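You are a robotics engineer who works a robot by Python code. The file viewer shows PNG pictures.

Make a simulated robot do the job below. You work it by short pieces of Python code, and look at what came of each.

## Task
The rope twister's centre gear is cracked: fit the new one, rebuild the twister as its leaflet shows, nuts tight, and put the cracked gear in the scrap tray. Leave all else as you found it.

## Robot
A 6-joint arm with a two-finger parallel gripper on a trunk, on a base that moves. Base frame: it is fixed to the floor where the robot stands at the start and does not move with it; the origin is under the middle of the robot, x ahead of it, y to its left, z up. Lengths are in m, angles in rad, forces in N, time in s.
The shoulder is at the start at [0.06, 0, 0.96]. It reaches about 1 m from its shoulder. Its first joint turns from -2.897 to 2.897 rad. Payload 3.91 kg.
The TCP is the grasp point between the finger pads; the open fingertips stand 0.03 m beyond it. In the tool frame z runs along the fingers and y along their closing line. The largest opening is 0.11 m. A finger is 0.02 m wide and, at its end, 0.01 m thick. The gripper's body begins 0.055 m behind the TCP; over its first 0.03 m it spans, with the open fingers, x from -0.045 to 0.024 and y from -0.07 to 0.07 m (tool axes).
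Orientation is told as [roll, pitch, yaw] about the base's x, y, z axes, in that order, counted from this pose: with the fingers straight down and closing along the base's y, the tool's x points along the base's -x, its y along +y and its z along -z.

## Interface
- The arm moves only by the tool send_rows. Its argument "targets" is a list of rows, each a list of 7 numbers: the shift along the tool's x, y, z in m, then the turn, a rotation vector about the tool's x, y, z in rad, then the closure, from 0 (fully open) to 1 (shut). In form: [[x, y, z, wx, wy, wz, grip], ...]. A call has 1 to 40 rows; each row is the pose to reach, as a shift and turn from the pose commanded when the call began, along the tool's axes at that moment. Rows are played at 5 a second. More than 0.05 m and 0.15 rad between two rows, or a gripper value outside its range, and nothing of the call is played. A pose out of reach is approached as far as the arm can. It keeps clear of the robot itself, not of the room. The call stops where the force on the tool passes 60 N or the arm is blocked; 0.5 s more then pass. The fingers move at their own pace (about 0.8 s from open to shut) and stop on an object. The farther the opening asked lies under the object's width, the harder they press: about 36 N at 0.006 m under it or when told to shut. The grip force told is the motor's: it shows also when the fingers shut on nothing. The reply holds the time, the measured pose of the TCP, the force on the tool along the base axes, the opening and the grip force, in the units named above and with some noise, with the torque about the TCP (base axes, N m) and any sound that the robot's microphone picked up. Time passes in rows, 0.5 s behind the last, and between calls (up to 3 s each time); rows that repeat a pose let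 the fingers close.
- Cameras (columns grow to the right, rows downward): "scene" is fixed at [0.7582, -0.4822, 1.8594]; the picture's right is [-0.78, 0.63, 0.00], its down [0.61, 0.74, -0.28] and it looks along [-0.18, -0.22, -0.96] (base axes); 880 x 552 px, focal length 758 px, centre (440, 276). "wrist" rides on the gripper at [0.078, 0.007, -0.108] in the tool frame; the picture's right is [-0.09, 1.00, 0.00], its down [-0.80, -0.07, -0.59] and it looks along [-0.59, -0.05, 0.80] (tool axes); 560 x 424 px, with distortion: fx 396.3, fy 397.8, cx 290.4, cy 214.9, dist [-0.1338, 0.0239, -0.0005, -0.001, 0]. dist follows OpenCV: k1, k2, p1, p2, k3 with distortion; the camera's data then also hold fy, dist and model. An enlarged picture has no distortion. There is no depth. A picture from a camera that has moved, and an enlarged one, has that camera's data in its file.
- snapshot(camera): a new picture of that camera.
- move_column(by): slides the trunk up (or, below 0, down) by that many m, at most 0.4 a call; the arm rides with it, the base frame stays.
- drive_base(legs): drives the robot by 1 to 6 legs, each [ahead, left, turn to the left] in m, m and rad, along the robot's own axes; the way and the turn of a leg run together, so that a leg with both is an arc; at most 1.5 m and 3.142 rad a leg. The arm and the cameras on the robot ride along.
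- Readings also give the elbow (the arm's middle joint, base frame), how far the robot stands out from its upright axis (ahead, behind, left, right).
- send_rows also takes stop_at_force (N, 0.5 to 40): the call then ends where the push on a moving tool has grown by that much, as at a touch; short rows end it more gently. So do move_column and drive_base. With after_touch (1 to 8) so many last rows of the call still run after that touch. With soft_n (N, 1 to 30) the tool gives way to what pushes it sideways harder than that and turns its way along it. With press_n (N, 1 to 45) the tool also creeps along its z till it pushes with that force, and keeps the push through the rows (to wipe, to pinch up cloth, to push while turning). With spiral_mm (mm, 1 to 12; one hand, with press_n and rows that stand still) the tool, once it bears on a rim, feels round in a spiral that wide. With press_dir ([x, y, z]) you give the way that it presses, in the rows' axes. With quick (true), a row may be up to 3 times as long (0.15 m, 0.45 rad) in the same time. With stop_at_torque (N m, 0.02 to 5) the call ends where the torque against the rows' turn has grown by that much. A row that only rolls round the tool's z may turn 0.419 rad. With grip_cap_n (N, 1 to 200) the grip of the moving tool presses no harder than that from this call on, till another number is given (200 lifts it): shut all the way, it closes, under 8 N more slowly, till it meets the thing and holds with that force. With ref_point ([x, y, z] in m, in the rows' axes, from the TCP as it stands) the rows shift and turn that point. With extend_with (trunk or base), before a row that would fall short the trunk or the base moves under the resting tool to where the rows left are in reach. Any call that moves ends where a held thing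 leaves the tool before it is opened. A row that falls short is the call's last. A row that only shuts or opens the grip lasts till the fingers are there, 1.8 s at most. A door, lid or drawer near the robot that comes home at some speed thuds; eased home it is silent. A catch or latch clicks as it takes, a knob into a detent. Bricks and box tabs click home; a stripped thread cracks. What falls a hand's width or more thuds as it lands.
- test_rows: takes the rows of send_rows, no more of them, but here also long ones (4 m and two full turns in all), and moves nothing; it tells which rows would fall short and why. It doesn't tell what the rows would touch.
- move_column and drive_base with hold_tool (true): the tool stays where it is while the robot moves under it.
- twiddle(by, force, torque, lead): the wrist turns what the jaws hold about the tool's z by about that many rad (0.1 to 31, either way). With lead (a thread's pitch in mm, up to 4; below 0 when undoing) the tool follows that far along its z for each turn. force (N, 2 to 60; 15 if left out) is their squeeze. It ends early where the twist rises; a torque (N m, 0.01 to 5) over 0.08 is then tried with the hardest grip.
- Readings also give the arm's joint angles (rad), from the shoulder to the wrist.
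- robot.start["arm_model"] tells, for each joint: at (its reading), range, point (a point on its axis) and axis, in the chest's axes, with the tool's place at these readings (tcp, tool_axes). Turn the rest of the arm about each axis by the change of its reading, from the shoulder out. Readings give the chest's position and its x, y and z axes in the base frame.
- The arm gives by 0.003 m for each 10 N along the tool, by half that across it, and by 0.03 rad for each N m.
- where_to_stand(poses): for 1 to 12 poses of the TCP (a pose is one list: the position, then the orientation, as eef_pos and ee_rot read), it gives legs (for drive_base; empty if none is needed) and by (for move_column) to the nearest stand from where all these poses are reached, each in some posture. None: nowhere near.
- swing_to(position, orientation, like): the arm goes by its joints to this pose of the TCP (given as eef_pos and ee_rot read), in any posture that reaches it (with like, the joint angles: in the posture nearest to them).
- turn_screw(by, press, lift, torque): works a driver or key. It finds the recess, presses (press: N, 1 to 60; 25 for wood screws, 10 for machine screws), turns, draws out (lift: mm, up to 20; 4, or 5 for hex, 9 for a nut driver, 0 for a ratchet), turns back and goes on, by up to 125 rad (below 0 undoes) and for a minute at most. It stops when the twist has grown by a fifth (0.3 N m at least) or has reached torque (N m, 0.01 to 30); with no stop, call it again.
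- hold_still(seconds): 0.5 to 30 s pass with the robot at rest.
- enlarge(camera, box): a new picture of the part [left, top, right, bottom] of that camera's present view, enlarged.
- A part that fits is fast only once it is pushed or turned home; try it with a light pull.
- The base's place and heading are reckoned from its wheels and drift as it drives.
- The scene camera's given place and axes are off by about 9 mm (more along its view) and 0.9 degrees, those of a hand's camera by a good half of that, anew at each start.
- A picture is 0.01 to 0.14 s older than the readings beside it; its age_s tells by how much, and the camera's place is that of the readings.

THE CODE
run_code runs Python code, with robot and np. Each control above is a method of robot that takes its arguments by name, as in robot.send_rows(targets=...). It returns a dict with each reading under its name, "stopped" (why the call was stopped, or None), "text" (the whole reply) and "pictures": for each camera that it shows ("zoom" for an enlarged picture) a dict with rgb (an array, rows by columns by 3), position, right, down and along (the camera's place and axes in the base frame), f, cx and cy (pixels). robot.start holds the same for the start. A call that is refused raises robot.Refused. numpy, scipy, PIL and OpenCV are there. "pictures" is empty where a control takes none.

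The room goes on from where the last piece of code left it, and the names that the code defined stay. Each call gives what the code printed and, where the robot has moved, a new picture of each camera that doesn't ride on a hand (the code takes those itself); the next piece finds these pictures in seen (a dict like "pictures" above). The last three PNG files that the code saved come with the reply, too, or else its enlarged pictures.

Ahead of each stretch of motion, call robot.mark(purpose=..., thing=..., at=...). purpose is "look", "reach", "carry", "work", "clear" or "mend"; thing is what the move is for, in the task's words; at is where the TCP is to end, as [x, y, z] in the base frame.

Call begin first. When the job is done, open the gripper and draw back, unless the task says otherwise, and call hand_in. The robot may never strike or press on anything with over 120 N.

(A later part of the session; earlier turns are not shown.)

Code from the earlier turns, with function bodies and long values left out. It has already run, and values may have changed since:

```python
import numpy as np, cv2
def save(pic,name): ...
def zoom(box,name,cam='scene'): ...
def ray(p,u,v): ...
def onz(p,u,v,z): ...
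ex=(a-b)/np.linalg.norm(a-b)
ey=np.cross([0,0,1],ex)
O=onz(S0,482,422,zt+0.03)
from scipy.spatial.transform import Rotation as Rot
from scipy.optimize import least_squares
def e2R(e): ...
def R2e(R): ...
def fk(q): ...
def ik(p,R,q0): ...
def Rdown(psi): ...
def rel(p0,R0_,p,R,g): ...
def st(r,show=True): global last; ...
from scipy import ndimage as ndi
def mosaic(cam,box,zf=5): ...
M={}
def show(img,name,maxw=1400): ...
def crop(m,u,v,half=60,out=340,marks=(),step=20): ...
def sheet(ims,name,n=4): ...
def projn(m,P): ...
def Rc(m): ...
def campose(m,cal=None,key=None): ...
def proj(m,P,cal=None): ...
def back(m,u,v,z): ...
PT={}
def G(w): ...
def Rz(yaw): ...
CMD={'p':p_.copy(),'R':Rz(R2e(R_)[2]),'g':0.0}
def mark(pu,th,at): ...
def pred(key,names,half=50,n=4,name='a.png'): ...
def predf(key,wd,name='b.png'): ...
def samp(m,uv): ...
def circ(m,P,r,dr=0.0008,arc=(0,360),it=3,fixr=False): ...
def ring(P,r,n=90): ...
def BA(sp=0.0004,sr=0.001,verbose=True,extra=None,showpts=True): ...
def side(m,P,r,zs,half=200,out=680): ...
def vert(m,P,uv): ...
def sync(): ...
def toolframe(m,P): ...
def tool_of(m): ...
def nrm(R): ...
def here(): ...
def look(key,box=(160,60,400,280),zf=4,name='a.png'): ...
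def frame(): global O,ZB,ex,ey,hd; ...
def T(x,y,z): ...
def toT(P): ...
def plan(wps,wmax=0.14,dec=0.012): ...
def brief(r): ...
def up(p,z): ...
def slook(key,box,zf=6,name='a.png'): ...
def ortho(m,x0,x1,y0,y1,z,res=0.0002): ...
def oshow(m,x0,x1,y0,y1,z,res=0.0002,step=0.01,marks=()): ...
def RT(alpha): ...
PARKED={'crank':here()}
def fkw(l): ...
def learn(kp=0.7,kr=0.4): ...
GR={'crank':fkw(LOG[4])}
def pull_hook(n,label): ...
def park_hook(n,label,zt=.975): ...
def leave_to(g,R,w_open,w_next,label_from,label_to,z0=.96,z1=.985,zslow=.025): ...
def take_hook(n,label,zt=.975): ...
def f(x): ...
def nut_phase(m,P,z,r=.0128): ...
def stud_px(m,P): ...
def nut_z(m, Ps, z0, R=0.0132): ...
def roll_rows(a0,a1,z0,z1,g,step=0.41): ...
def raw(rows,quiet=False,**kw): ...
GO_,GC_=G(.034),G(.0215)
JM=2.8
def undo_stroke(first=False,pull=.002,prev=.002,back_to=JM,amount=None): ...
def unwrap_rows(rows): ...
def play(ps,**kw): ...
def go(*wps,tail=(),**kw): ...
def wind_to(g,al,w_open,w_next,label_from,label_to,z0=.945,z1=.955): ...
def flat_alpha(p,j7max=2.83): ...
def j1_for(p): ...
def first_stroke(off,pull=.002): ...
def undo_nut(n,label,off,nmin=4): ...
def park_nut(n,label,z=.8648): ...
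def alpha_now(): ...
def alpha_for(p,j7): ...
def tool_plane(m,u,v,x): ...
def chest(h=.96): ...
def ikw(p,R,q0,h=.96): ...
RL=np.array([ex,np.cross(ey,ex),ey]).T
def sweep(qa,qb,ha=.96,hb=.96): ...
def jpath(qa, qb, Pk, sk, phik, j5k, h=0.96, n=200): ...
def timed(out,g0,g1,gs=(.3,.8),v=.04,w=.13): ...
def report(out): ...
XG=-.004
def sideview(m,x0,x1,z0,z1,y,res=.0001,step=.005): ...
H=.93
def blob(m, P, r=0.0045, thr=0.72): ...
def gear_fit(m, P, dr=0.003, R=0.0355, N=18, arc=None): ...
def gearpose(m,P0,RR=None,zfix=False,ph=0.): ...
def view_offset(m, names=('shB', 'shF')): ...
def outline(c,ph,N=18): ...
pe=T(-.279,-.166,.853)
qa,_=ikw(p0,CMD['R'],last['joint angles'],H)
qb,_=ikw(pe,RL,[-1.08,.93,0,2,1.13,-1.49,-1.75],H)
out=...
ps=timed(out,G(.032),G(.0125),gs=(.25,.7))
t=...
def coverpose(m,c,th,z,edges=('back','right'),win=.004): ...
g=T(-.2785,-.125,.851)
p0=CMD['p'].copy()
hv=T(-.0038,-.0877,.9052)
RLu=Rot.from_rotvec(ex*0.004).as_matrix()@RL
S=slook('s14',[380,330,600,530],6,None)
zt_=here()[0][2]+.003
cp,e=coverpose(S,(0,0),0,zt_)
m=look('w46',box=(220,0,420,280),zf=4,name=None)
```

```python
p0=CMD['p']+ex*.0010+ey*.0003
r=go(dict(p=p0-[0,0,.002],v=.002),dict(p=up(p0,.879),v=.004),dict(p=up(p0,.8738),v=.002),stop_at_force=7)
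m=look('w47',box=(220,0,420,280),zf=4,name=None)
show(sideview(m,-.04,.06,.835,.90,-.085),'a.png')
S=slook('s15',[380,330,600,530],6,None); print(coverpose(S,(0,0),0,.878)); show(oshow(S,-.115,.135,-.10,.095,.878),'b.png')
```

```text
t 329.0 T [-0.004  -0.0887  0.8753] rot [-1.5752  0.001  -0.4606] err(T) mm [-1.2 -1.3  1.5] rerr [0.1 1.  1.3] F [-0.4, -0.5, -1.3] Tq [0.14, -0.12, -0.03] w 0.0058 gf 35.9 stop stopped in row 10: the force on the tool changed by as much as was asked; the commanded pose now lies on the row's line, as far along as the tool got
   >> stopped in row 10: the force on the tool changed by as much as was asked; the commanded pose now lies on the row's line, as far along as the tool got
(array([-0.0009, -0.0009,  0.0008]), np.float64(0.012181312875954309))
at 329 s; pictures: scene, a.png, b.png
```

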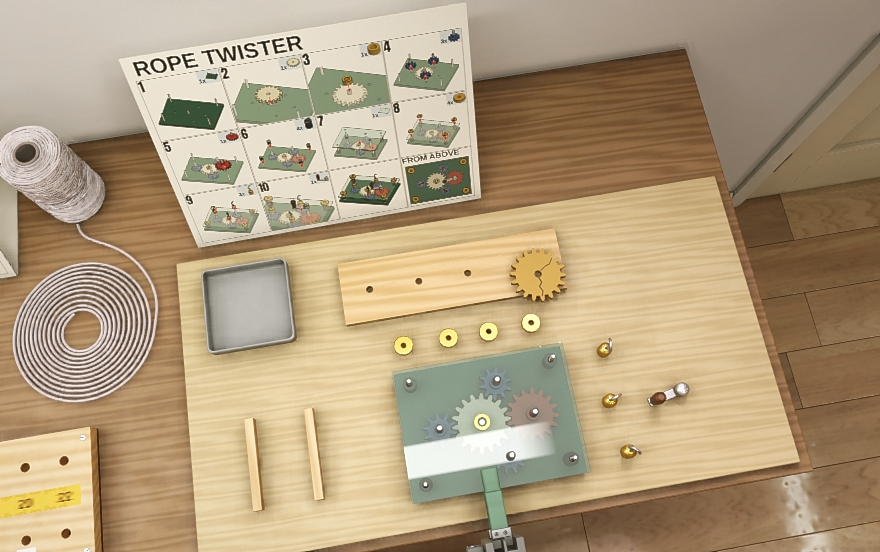

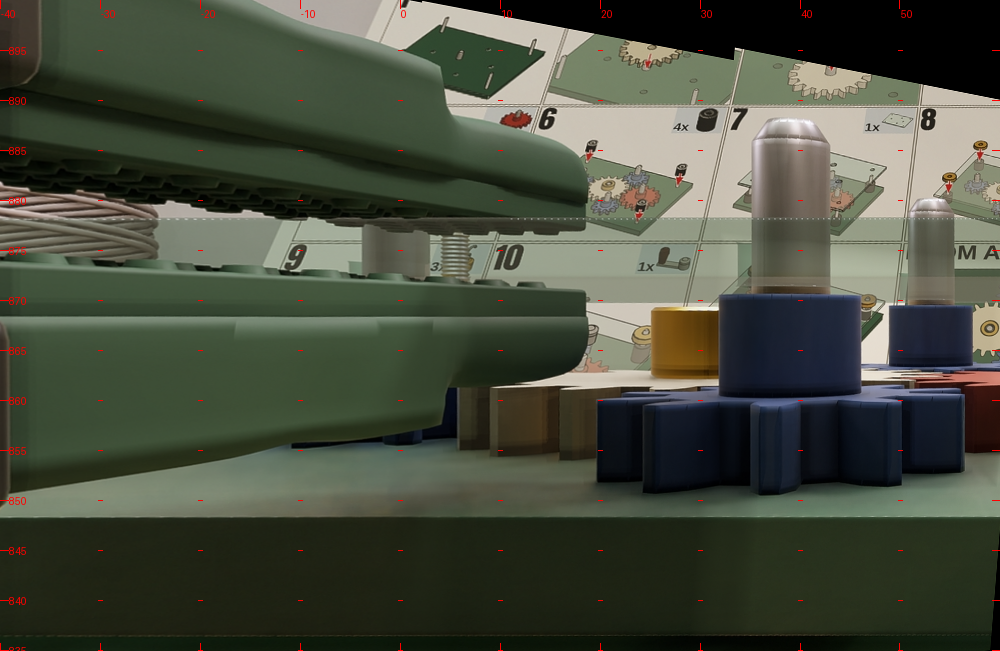

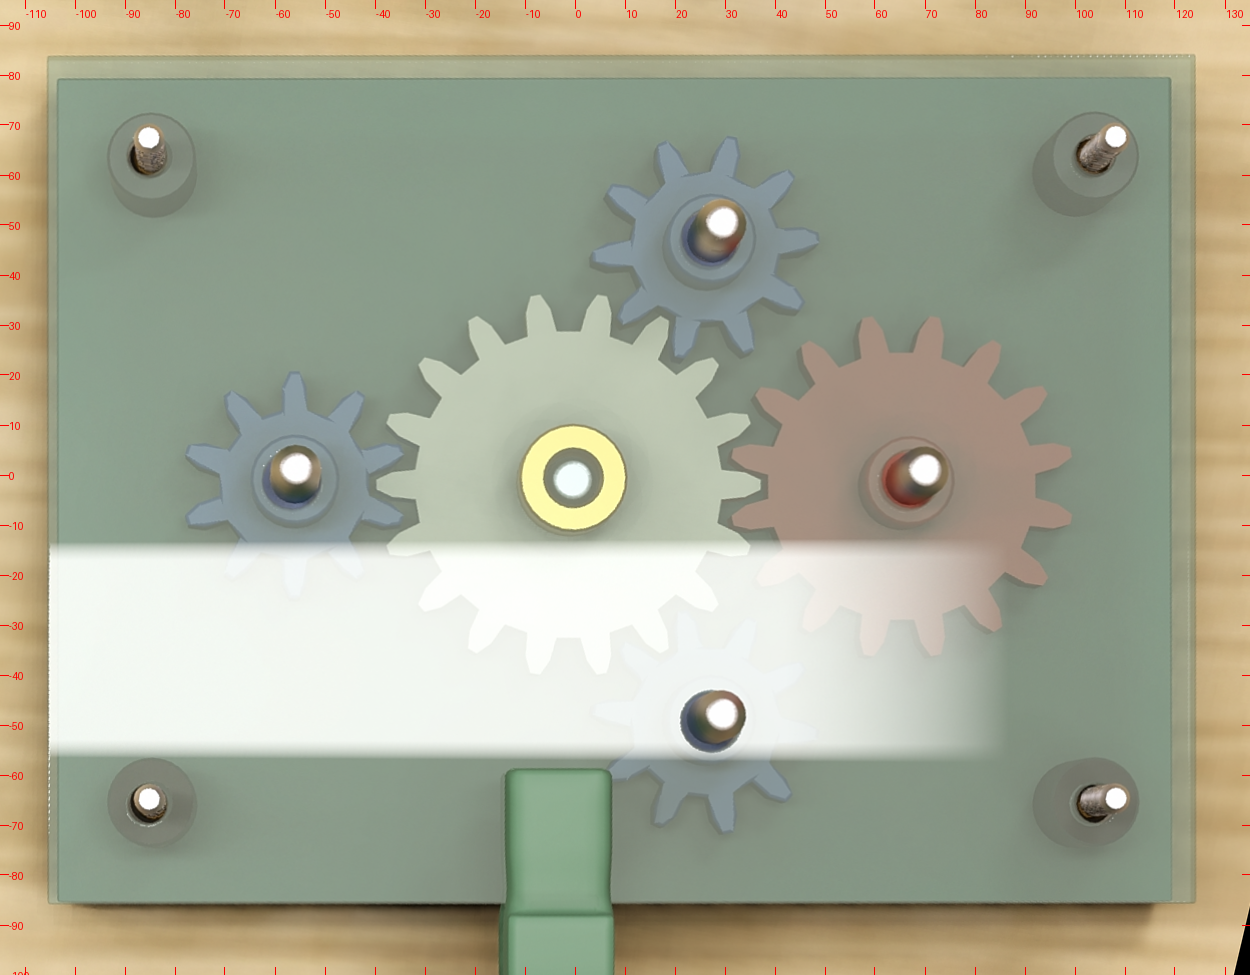

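```python
S=slook('s16',[380,295,660,480],6,None)
NUT={}
for n in ('stBL','stFL','stFR','stBR'):
    P=up(PARKED[n][0],.8445); Q,r,e=circ(S,P,.0129,dr=.002); ph,c=nut_phase(S,Q,.844); NUT[n]=(Q,ph); print(n,toT(Q),round(r,4),round(e,2),round(ph,1),round(c,3))
show(oshow(S,-.11,.12,.10,.145,.8445,res=.00018),'a.png')
def nut_alpha(n):
    Q,ph=NUT[n]; lim=alpha_for(Q,-2.83); return ph+15+30*np.floor((lim-ph-15)/30)
print([round(nut_alpha(n),1) for n in NUT])
pa=up(CMD['p'],.8749); pb=pa-ey*.038; mark('clear','cover',pb)
play([(pa,RL,G(.015))]+[(pa+(pb-pa)*s,RL,G(.015)) for s in (.12,.45,.85,1)])
learn(.6,.5)
pe=up(NUT['stBL'][0],.878); Re=RT(nut_alpha('stBL')); qa,_=ikw(CMD['p'],CMD['R'],last['joint angles'],H); qb,_=ikw(pe,Re,[-.13,.9,0,1,0,1.2,-2.6],H)
out=jpath(qa,qb,[CMD['p'],T(XG,-.127,.935),T(-.025,-.06,.98),T(-.06,.07,.98),up(pe,.93),pe],[0,.14,.37,.67,.86,1],[0,0,.3,.8,1,1],[0,0,1,1,1,1],H)
report(out); ps=timed(out,G(.015),G(.038),gs=(.3,.8))
t=robot.test_rows(targets=[[float(x) for x in rel(CMD['p'],CMD['R'],p,R,g)] for p,R,g in ps])['text']; print(t); assert 'every row' in t
```

```text
stBL [-0.0851  0.1226  0.8445] 0.0124 0.15 25.8 0.049
stFL [-0.0226  0.1224  0.8445] 0.0124 0.13 21.2 0.049
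stFR [0.0336 0.1219 0.8445] 0.0124 0.15 8.0 0.062
stBR [0.0939 0.124  0.8445] 0.0124 0.13 19.4 0.082
[np.float64(250.8), np.float64(246.2), np.float64(233.0), np.float64(244.4)]
t 330.5 T [-0.0034 -0.1259  0.8745] rot [-1.572   0.001  -0.4637] err(T) mm [-0.6 -0.4 -0.4] rerr [-0.7  1.5 -1.9] F [-0.2, -0.1, 0.9] Tq [0.0, 0.01, -0.01] w 0.0149 gf 0.1 stop None
[-0.003 -0.126  0.875] [-0.11  1.01  0.    2.43  0.16 -1.86 -1.52] [-0.013 -0.096  0.845]
[-0.004 -0.127  0.909] [-0.12  0.82  0.    2.45  0.16 -1.7  -1.52] [ 0.005 -0.097  0.879]
[-0.004 -0.127  0.935] [-0.12  0.68  0.    2.45  0.16 -1.56 -1.52] [ 0.005 -0.097  0.905]
[-0.007 -0.117  0.955] [-0.1   0.48  0.    2.42  0.13 -1.25 -1.58] [ 0.001 -0.089  0.922]
[-0.015 -0.094  0.971] [-0.07  0.29  0.    2.31  0.05 -0.79 -1.69] [-0.023 -0.073  0.934]
[-0.023 -0.067  0.98 ] [-0.07  0.22  0.    2.16  0.   -0.38 -1.83] [-0.027 -0.053  0.938]
[-0.03 -0.04  0.98] [-0.07  0.23  0.    2.01  0.   -0.07 -1.95] [-0.029 -0.033  0.937]
[-0.038 -0.007  0.98 ] [-0.08  0.29  0.    1.82  0.    0.25 -2.09] [-0.031 -0.008  0.937]
[-0.046  0.026  0.98 ] [-0.09  0.39  0.    1.61  0.    0.57 -2.23] [-0.034  0.019  0.939]
[-0.055  0.057  0.98 ] [-0.1   0.5   0.    1.39  0.    0.85 -2.35] [-0.039  0.044  0.941]
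[-0.066  0.082  0.977] [-0.11  0.61  0.    1.2   0.    1.09 -2.46] [-0.046  0.066  0.942]
[-0.078  0.107  0.96 ] [-0.12  0.74  0.    1.01  0.    1.29 -2.57] [-0.054  0.089  0.927]
[-0.085  0.122  0.935] [-0.13  0.84  0.    0.91  0.    1.39 -2.63] [-0.06   0.103  0.905]
[-0.085  0.123  0.912] [-0.13  0.87  0.    0.93  0.    1.34 -2.63] [-0.053  0.122  0.882]
[-0.085  0.123  0.884] [-0.13  0.89  0.    0.96  0.    1.28 -2.63] [-0.053  0.122  0.854]
[-0.085  0.123  0.878] [-0.13  0.9   0.    0.97  0.    1.27 -2.63] [-0.06   0.103  0.848]
every row is in reach
at 331 s; pictures: scene, a.png
```

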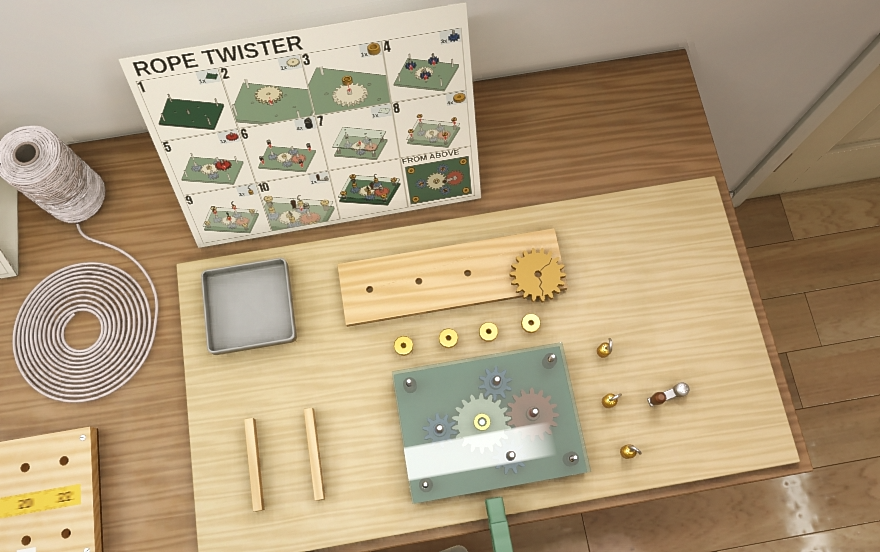

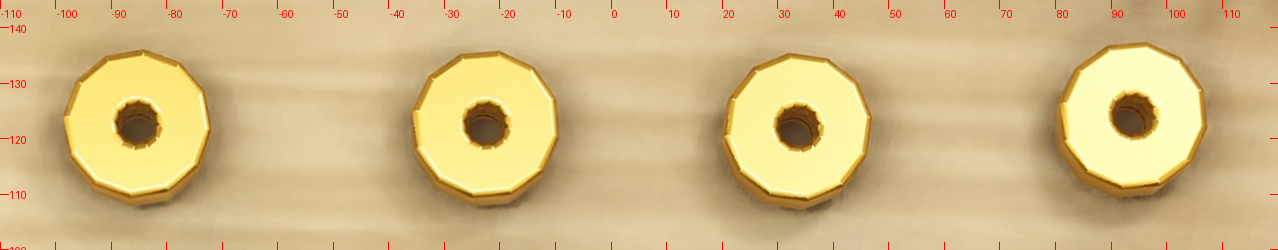

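```python
mark('reach','first nut',up(pe,.8645)); play(ps); print(last['joint angles'])
def nut_top(m,P):
    # centre of the top face by its inner bevel line
    best=None
    for r0 in (.0124,):
        Q,r,e=circ(m,P,r0,dr=.0025); Q,r,e=circ(m,Q,r0,dr=.0004,fixr=True)
    return Q,e
m=look('w48',name=None); Q,e=nut_top(m,NUT['stBL'][0]); print(toT(Q),e,toolframe(m,Q)*1e3)
u,v=proj(m,Q); show(crop(m,u,v,200,700,marks=proj(m,ring(Q,.0124,200)),step=50),'a.png')
```

```text
t 335.5 T [-0.0862  0.1221  0.8761] rot [-0.0017 -0.0006  0.7719] err(T) mm [-1.1 -0.5 -1.9] rerr [-0.8 -1.6 -2.2] F [-0.8, 0.1, -0.2] Tq [0.0, 0.01, 0.0] w 0.0375 gf 0.0 stop None
[-0.131, 0.899, 0.0, 0.974, 0.002, 1.267, -2.63]
[-0.0854  0.1225  0.8445] 0.16470794661539384 [ 0.7151  0.6059 31.5607]
at 336 s; pictures: scene, a.png
```

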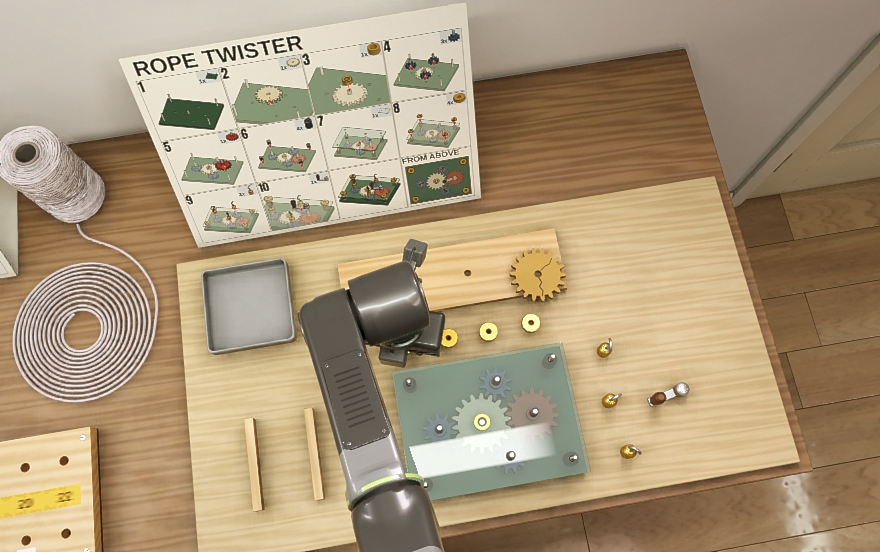

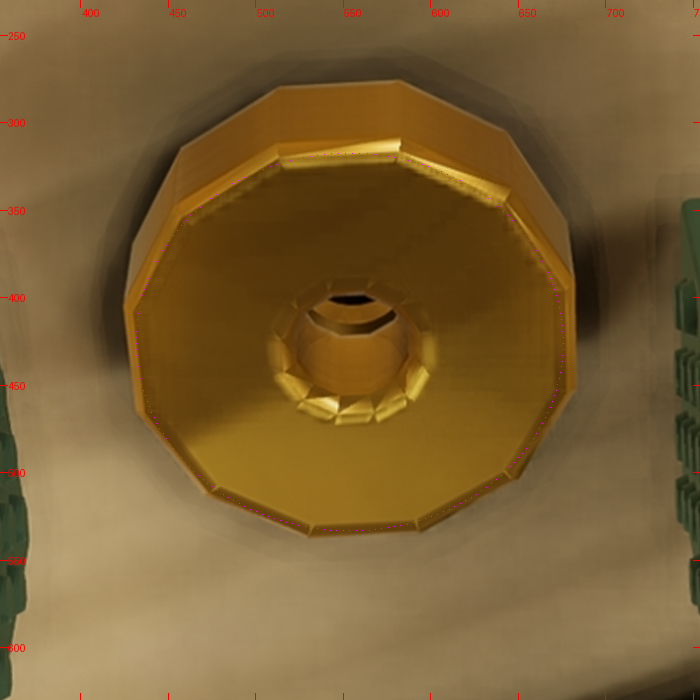

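```python
def grab_nut(Q,label,stud):
    g=up(Q,.8648); Rg=Rz(R2e(CMD['R'])[2]); mark('reach',label,g)
    go(dict(p=g,R=Rg,g=G(.033),v=.008),tail=[G(.0215)]); zg=here()[0][2]
    assert .024<last['width']<.028
    m=look('nut_in',name=None); Qh,e=nut_top(m,m['tp']+m['tR']@[0,0,zg-.8445]); NT=toolframe(m,Qh); print('in hand',NT*1e3)
    a=alpha_for(PT[stud],-2.8); Rs=RT(a); hv=up(PT[stud],.8963+.0045+.012+NT[2])-Rs@[NT[0],NT[1],0]; p0=CMD['p'].copy()
    mark('carry',label,up(hv,.915))
    go(dict(p=up(p0,.95),v=.03,r=.02),dict(p=up(hv,.953),R=Rs,r=.015),dict(p=hv,v=.008))
    m=look('hover_'+stud,box=(160,20,400,280)); c=m['tp']+m['tR']@NT
    print('nut-stud mm',((toT(c)-toT(PT[stud]))*1e3).round(2),last['joint angles'][6])
    u,v=proj(m,up(PT[stud],.89)); mk=np.vstack([proj(m,ring(up(PT[stud],.872),.009,120)),proj(m,ring(up(PT[stud],.848),.009,120)),proj(m,ring(up(PT[stud],.878),.003,40)),proj(m,ring(c,.0124,120))])
    show(crop(m,u,v,260,900,marks=mk,step=50),'a.png')
    return NT,c
learn(.7,.4)
NT,c=grab_nut(Q,'first nut','stBL')
```

```text
t 337.7 T [-0.0861  0.1217  0.8664] rot [-0.0012 -0.0015  0.7719] err(T) mm [-0.7 -0.8  1.6] rerr [ 0.2 -1.9 -1.4] F [-0.6, -0.8, 0.7] Tq [0.0, 0.0, 0.02] w 0.0259 gf 21.6 stop None
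in hand [ 0.4636  0.2757 21.9474]
t 340.0 T [-0.0852  0.0652  0.9367] rot [-0.0007  0.0025  0.9685] err(T) mm [0.1 0.9 1.9] rerr [-2.4  0.8  0.8] F [0.4, -0.6, -1.0] Tq [-0.01, -0.02, 0.02] w 0.0259 gf 22.5 stop None
nut-stud mm [ 0.12  0.96 18.42] -2.81
at 340 s; pictures: scene, a.png
```

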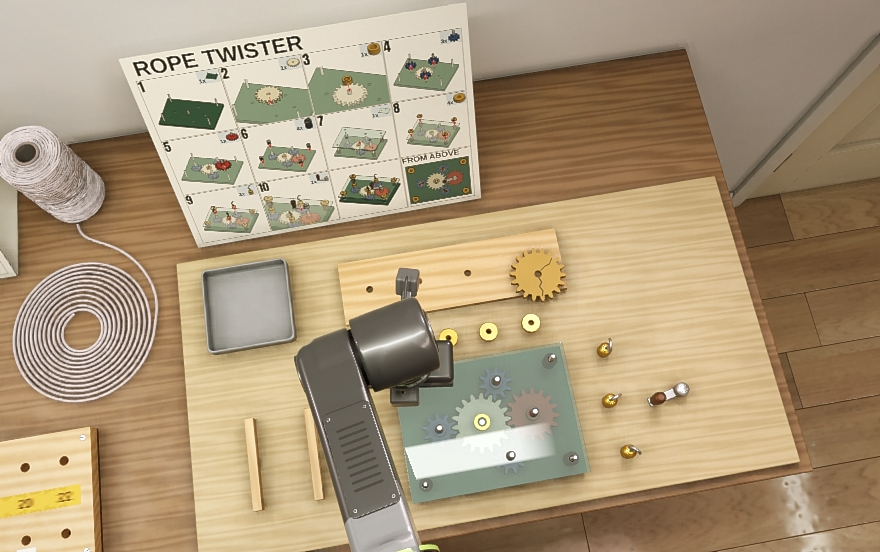

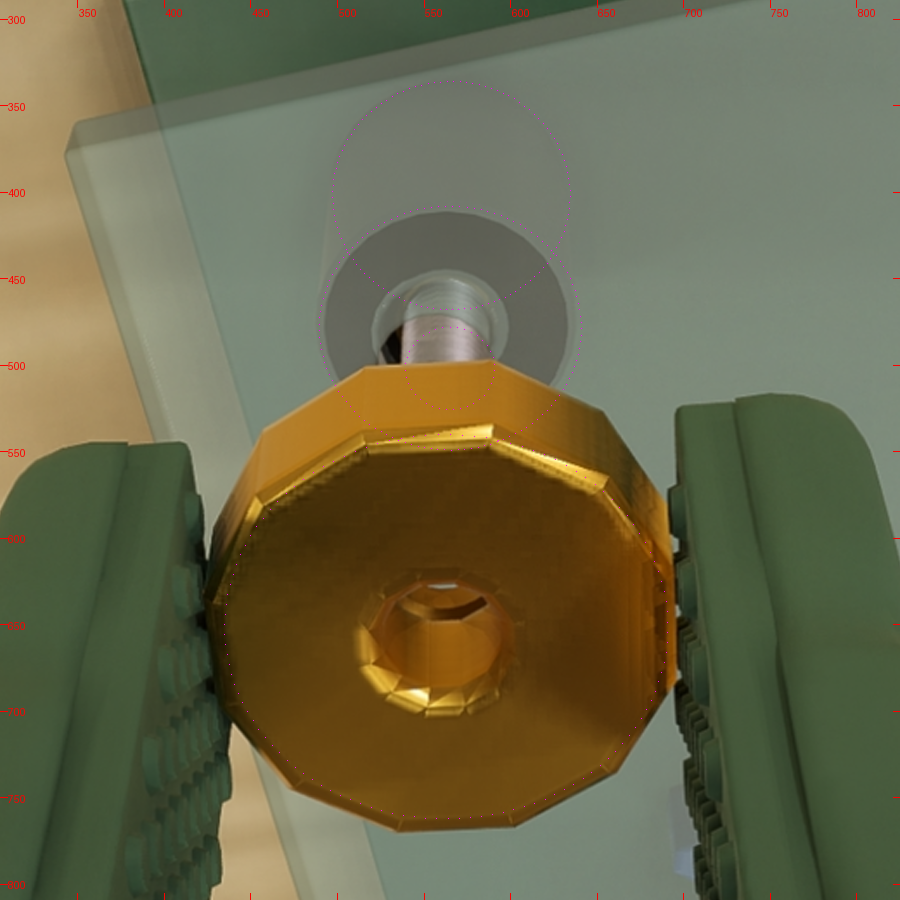

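```python
def seat_nut(stud,c,NT,gain=.85):
    d=(PT[stud]-c)*[gain,gain,0]; p0=CMD['p']+d; dz=here()[0][2]-CMD['p'][2]
    r=go(dict(p=p0-[0,0,.002],v=.003),dict(p=up(p0,.8965+NT[2]-dz),v=.005),dict(p=up(p0,.891+NT[2]-dz),v=.002),stop_at_force=5)
    print('nut top z',here()[0][2]-NT[2])
seat_nut('stBL',c,NT)
m=look('w49')
```

```text
t 342.1 T [-0.0856  0.0642  0.9165] rot [-0.0029  0.0037  0.97  ] err(T) mm [-0.2  0.8  5.4] rerr [-4.7 -0.3  2.3] F [0.7, -2.2, -0.2] Tq [-0.04, -0.04, -0.02] w 0.0259 gf 22.2 stop stopped in row 7: the force on the tool changed by as much as was asked; the commanded pose now lies on the row's line, as far along as the tool got
   >> stopped in row 7: the force on the tool changed by as much as was asked; the commanded pose now lies on the row's line, as far along as the tool got
nut top z 0.8945145938140444
at 342 s; pictures: scene, a.png
```

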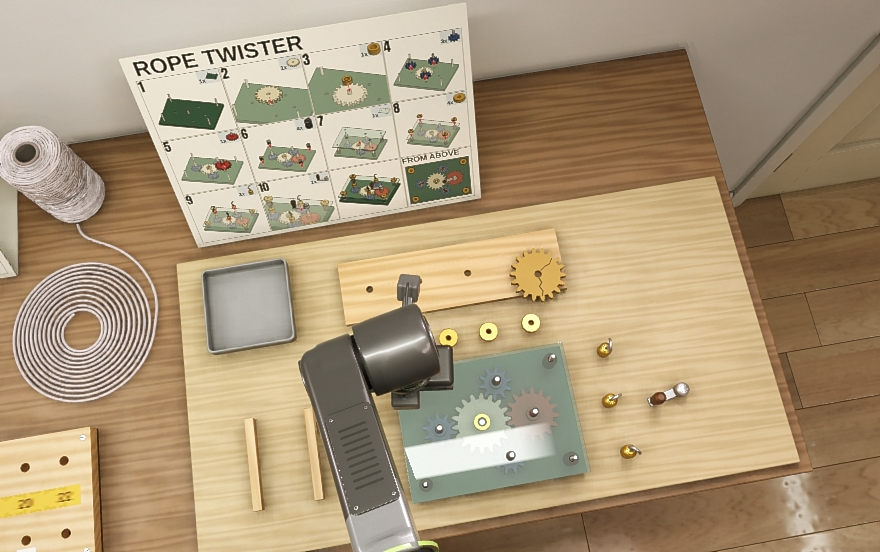

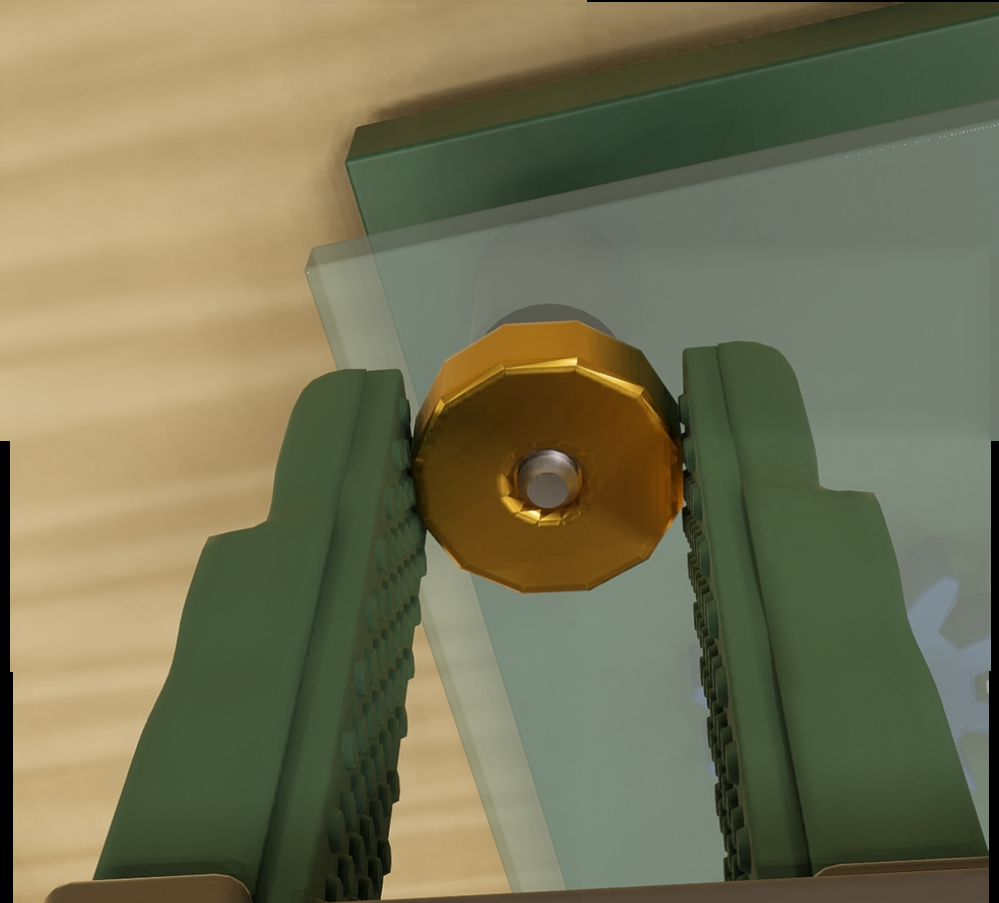

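```python
PITCH=.001
def do_stroke(first=False,press=.0012,amount=None,g=GC_,start=-JM,**kw):
    j=last['joint angles'][6]; rows=[]; a=0; z=0
    if not first:
        rows.append([0,0,0,0,0,0,GO_]); a=start-j; z=-press
        rows+=roll_rows(0,a,0,z,GO_); rows.append([0,0,z,0,0,a,g]); z0=z; z1=0
    else:
        z0=press; z1=press; rows.append([0,0,z0,0,0,0,g])
    a1=(JM-j) if amount is None else a+amount
    rows+=roll_rows(a,a1,z0,z1+PITCH*(a1-a)/(2*np.pi),g)
    raw(rows,**kw); return a1-a
def protrusion(m,stud):
    # stud tip above the nut's top face, from their offset in the picture
    Qs,r=blob(m,PT[stud],r=.003); Qs,r,e=circ(m,PT[stud],.002,dr=.001); 
    Qn,e2=nut_top(m,up(PT[stud],.892)); c,_=campose(m); d=Qn-c; t=((Qs-c)[:2]@d[:2])/(d[:2]@d[:2]); return (PT[stud][2]-(c+t*d)[2])*1e3,round(r,4),round(e,2),round(e2,2)
print('tight before',protrusion(M['w19'],'stBL'),protrusion(M['w17'],'stFL'),protrusion(M['w15'],'stFR'),protrusion(M['w10'],'stBR'),'now',protrusion(m,'stBL'))
mark('work','first nut',up(PT['stBL'],.912))
turned=do_stroke(first=True)
m=look('w50'); print(protrusion(m,'stBL'))
```

```text
tight before (np.float64(5.342584457719957), np.float64(0.002), 0.01, 0.1) (np.float64(5.9387667585435455), np.float64(0.002), 0.01, 0.13) (np.float64(5.642602360177218), np.float64(0.002), 0.04, 0.11) (np.float64(5.849559209239907), np.float64(0.002), 0.01, 0.13) now (np.float64(1.8585020789919637), np.float64(0.002), 0.01, 0.11)
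t 345.6 T [-0.0845  0.0635  0.9149] rot [ 0.0009 -0.0038  1.6394] err(T) mm [ 0.9 -0.1  0.5] rerr [3.7 1.1 0.5] F [0.0, 0.3, 1.9] Tq [-0.02, -0.03, 0.04] w 0.0259 gf 22.0 stop None
(np.float64(2.8219844481104372), np.float64(0.002), 0.01, 0.15)
at 346 s; pictures: scene, a.png
```

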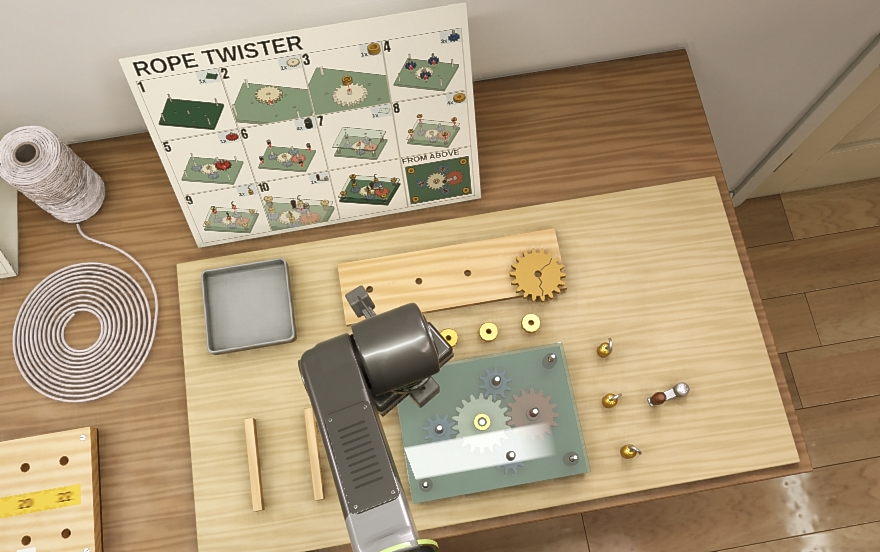

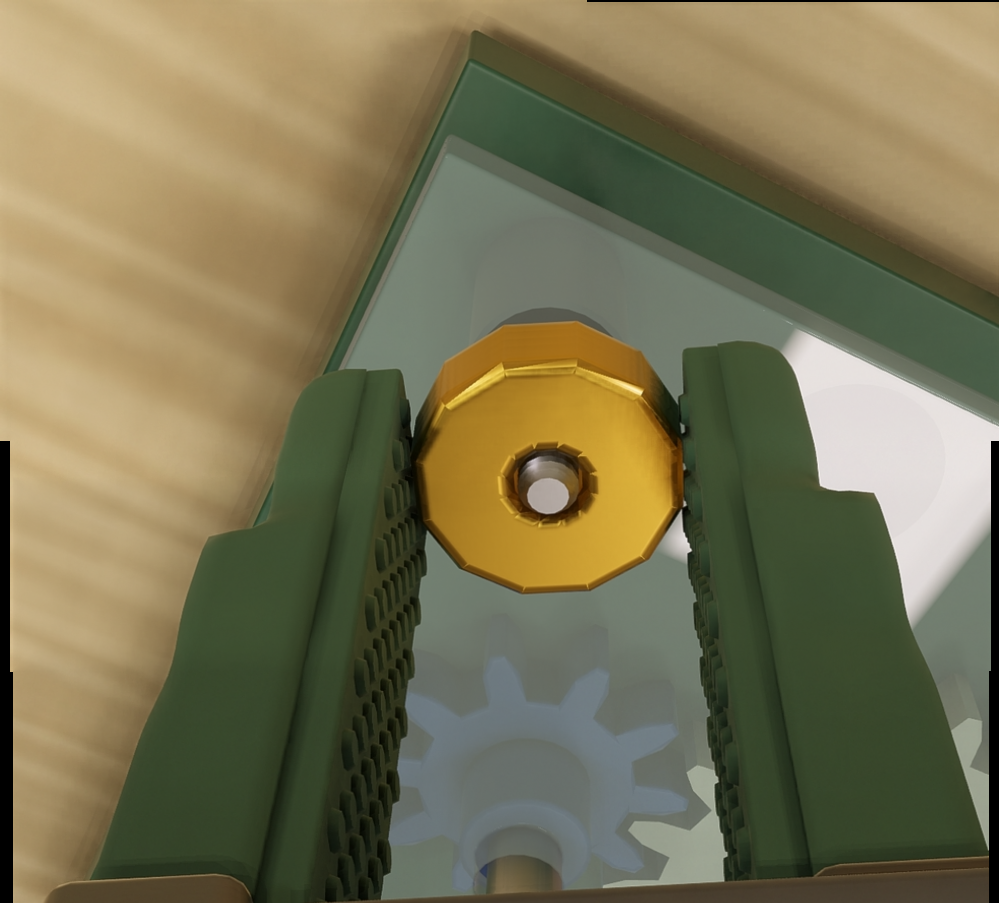

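```python
for i in range(2): turned+=do_stroke()
m=look('w51',name=None); pr_=protrusion(m,'stBL'); print(turned/6.283,pr_)
if pr_[0]<4.85:
    turned+=do_stroke()
    m=look('w52'); print(turned/6.283,protrusion(m,'stBL'))
```

```text
t 353.6 T [-0.0846  0.0649  0.915 ] rot [0.0038 0.0047 1.6484] err(T) mm [0.7 1.3 1.5] rerr [-5.   3.5  6.5] F [-2.2, -6.8, 0.8] Tq [-0.16, 0.15, 0.05] w 0.0255 gf 21.8 stop None
t 362.0 T [-0.0845  0.0639  0.9139] rot [ 0.0022 -0.      1.6363] err(T) mm [0.8 0.3 1.3] rerr [-0.1  2.2  0.5] F [0.7, -0.8, 2.0] Tq [-0.04, 0.04, 0.04] w 0.0257 gf 21.6 stop None
2.675791819194652 (np.float64(3.7981024802046237), np.float64(0.002), 0.01, 0.12)
t 370.0 T [-0.0844  0.0636  0.9132] rot [ 0.0021 -0.      1.6424] err(T) mm [ 0.9 -0.   1.5] rerr [-0.1  2.1  0.5] F [-1.6, -0.6, 1.3] Tq [-0.03, 0.03, -0.02] w 0.0257 gf 23.8 stop None
3.5670857870444053 (np.float64(4.601259576327732), np.float64(0.002), 0.01, 0.11)
at 370 s; pictures: scene, a.png
```

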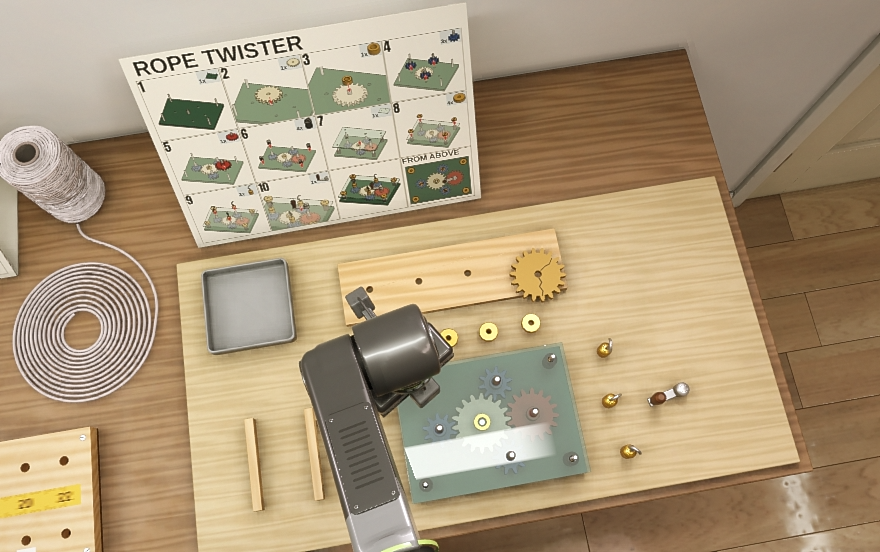

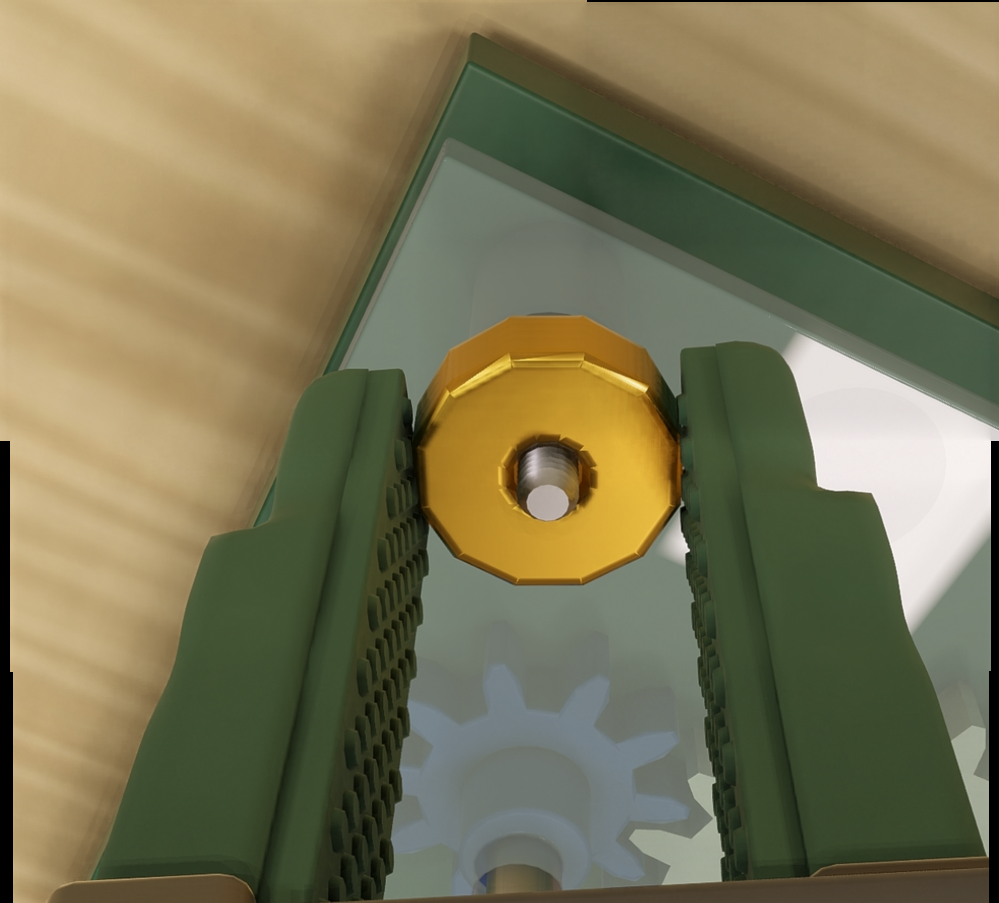

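```python
GL_=G(.0235)
def regrip(to=-JM,g=GL_,dz=0.):
    j=last['joint angles'][6]; a=to-j
    raw([[0,0,0,0,0,0,GO_]]+roll_rows(0,a,0,dz,GO_)+[[0,0,dz,0,0,a,g]])
def turn_until(tq,step,g,amax=None,lead=PITCH):
    j=last['joint angles'][6]; a=min(JM+.05-j,amax or 9,step*40); n=max(1,int(np.ceil(a/step)))
    rows=[[0,0,lead*a*i/n/6.283,0,0,a*i/n,g] for i in range(1,n+1)]
    r=raw(rows,stop_at_torque=tq); d=last['joint angles'][6]-j; print('turned',round(d,3),'j7',last['joint angles'][6]); return d,r
regrip(dz=-.0005)
d,r=turn_until(.12,.2,GL_); turned+=d
m=look('w53'); print(turned/6.283,protrusion(m,'stBL'))
```

```text
t 374.7 T [-0.0851  0.0632  0.9127] rot [ 0.0035 -0.0034  0.9652] err(T) mm [ 0.3 -0.4  0.5] rerr [4.8 0.9 6.5] F [0.3, -0.9, 1.4] Tq [0.02, 0.0, -0.05] w 0.026 gf 13.1 stop None
t 378.8 T [-0.0856  0.0628  0.9122] rot [ 0.002   0.0021 -2.0904] err(T) mm [-0.3 -0.8  0.8] rerr [  -3.3   -2.1 2605.9] F [1.4, -2.5, -0.7] Tq [-0.07, -0.04, -0.05] w 0.026 gf 13.3 stop stopped in row 17: the torque grew by the amount asked; the commanded pose is now the measured one
   >> stopped in row 17: the torque grew by the amount asked; the commanded pose is now the measured one
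turned 3.053 j7 0.248
4.0530001591596365 (np.float64(4.928648928884116), np.float64(0.002), 0.01, 0.13)
at 379 s; pictures: scene, a.png
```

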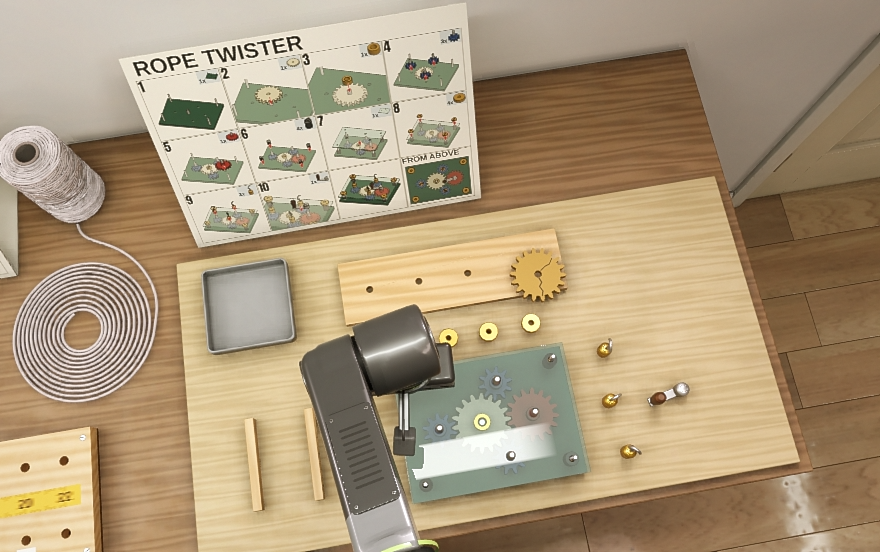

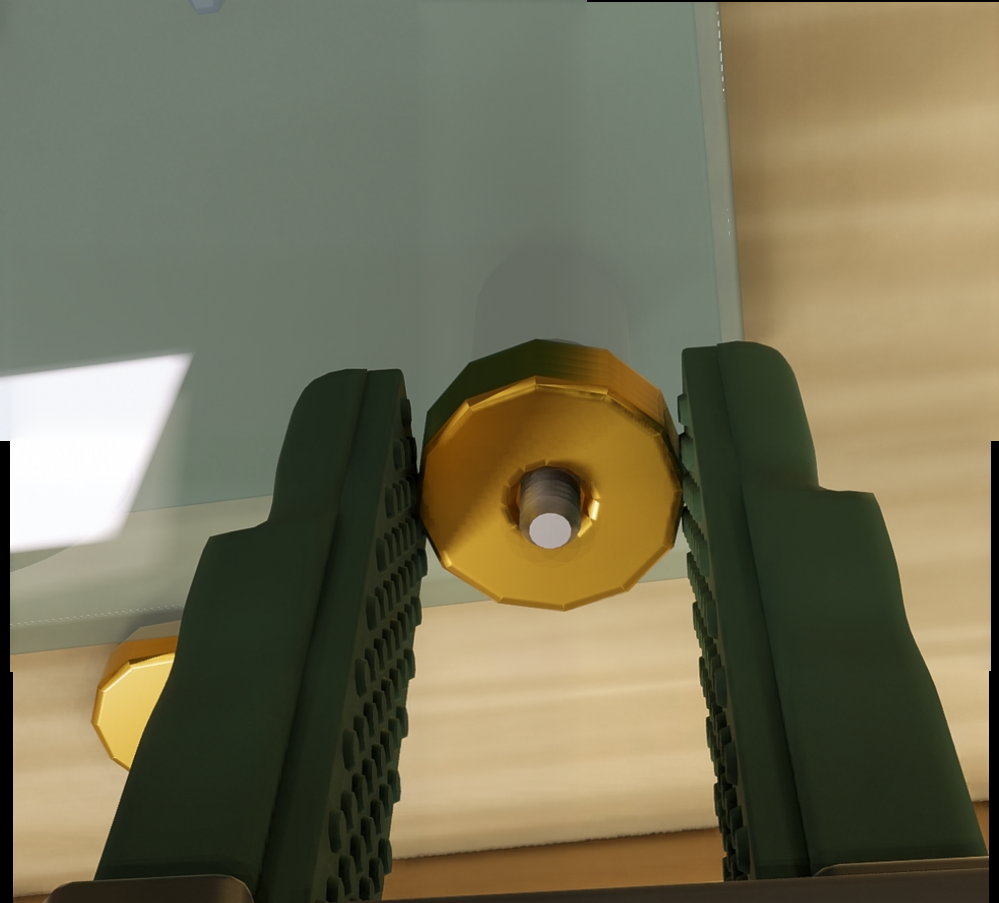

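```python
GH_=G(.014)
def snug(a,n=3):
    j=last['joint angles'][6]
    raw([[0,0,0,0,0,0,GH_]]*(CMD['g']!=GH_)+[[0,0,0,0,0,a*i/n,GH_] for i in range(1,n+1)]); print('  dj7',round(last['joint angles'][6]-j,3),'Tz',last['torque'][2]); return last['torque'][2]
for i in range(4):
    tz=snug(.03,2)
    if abs(tz)>.45: break
m=look('w54')
```

```text
t 380.1 T [-0.0857  0.0628  0.9118] rot [ 0.0014  0.0038 -2.1074] err(T) mm [-0.1  0.  -0.3] rerr [ 1.7 -0.4 13. ] F [3.0, -0.6, 0.0] Tq [0.06, -0.05, 0.14] w 0.0254 gf 34.0 stop None
  dj7 0.017 Tz 0.14
t 380.8 T [-0.0845  0.0629  0.9118] rot [ 0.0013  0.0038 -2.1415] err(T) mm [ 1.1  0.1 -0.3] rerr [ 1.7 -0.4  8.9] F [3.4, 0.3, 0.1] Tq [0.0, 0.0, 0.15] w 0.0254 gf 34.2 stop None
  dj7 0.032 Tz 0.15
t 381.4 T [-0.0857  0.0628  0.9118] rot [ 0.0012  0.0039 -2.1655] err(T) mm [-0.   0.1 -0.3] rerr [ 1.7 -0.4 14.9] F [3.9, 1.6, -0.4] Tq [-0.01, 0.01, 0.16] w 0.0253 gf 34.6 stop None
  dj7 0.026 Tz 0.16
t 382.0 T [-0.0855  0.0628  0.9114] rot [ 0.0009  0.0015 -2.1981] err(T) mm [ 0.1 -0.  -0.8] rerr [-0.2  1.1 12.3] F [3.6, -0.1, 2.5] Tq [0.05, -0.02, 0.19] w 0.0254 gf 34.3 stop None
  dj7 0.033 Tz 0.19
at 382 s; pictures: scene, a.png
```

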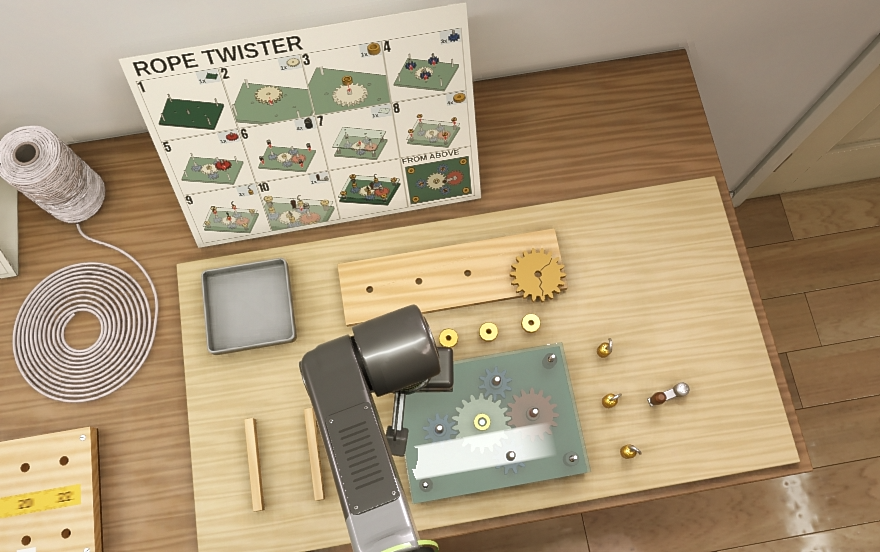

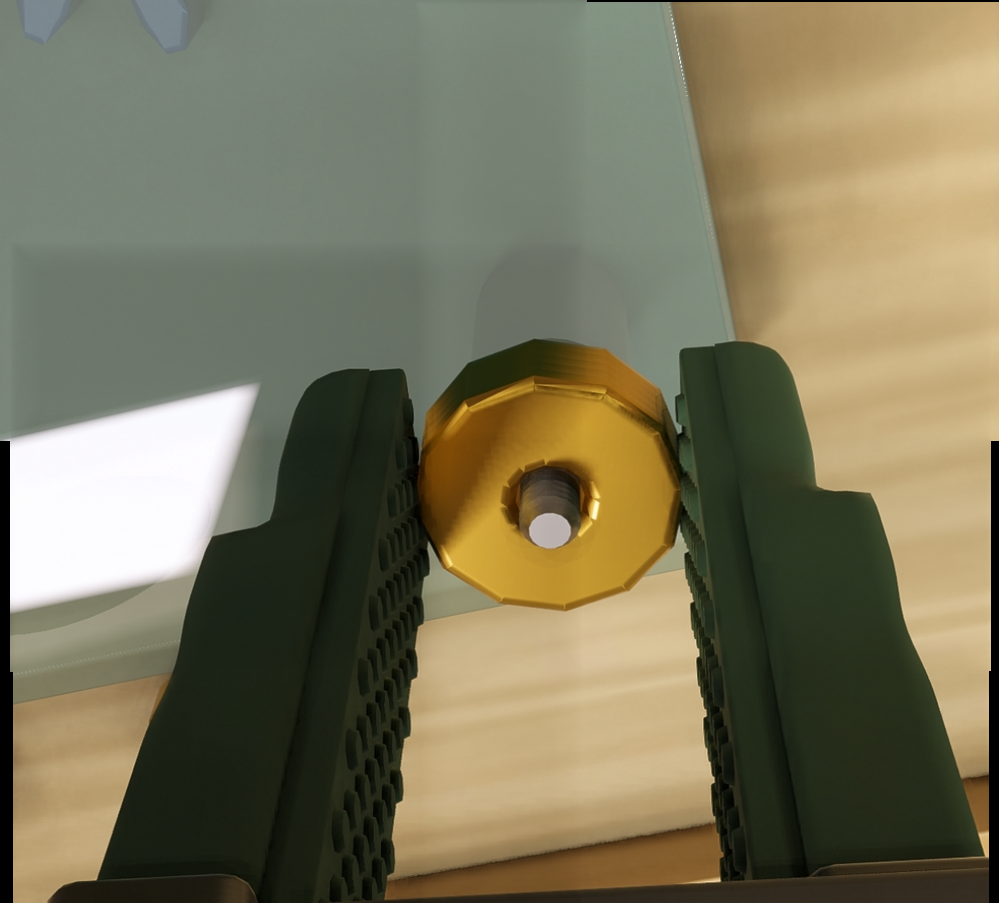

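```python
tz=snug(.2,4)
if .2<tz<.33: tz=snug(.18,4)
m=look('w55')
```

```text
t 383.1 T [-0.0857  0.0632  0.9125] rot [ 0.0003  0.004  -2.3925] err(T) mm [-0.   0.4  0.3] rerr [ 1.6 -0.5 17.9] F [3.1, 0.7, 0.2] Tq [-0.02, -0.04, 0.32] w 0.0254 gf 34.4 stop None
  dj7 0.194 Tz 0.32
t 384.1 T [-0.0846  0.064   0.9128] rot [ 0.0035 -0.0002 -2.5705] err(T) mm [1.1 1.3 0.6] rerr [-3.9  1.1 19.9] F [2.2, -1.0, 0.7] Tq [0.01, -0.06, 0.43] w 0.0257 gf 35.2 stop None
  dj7 0.176 Tz 0.43
at 384 s; pictures: scene, a.png
```

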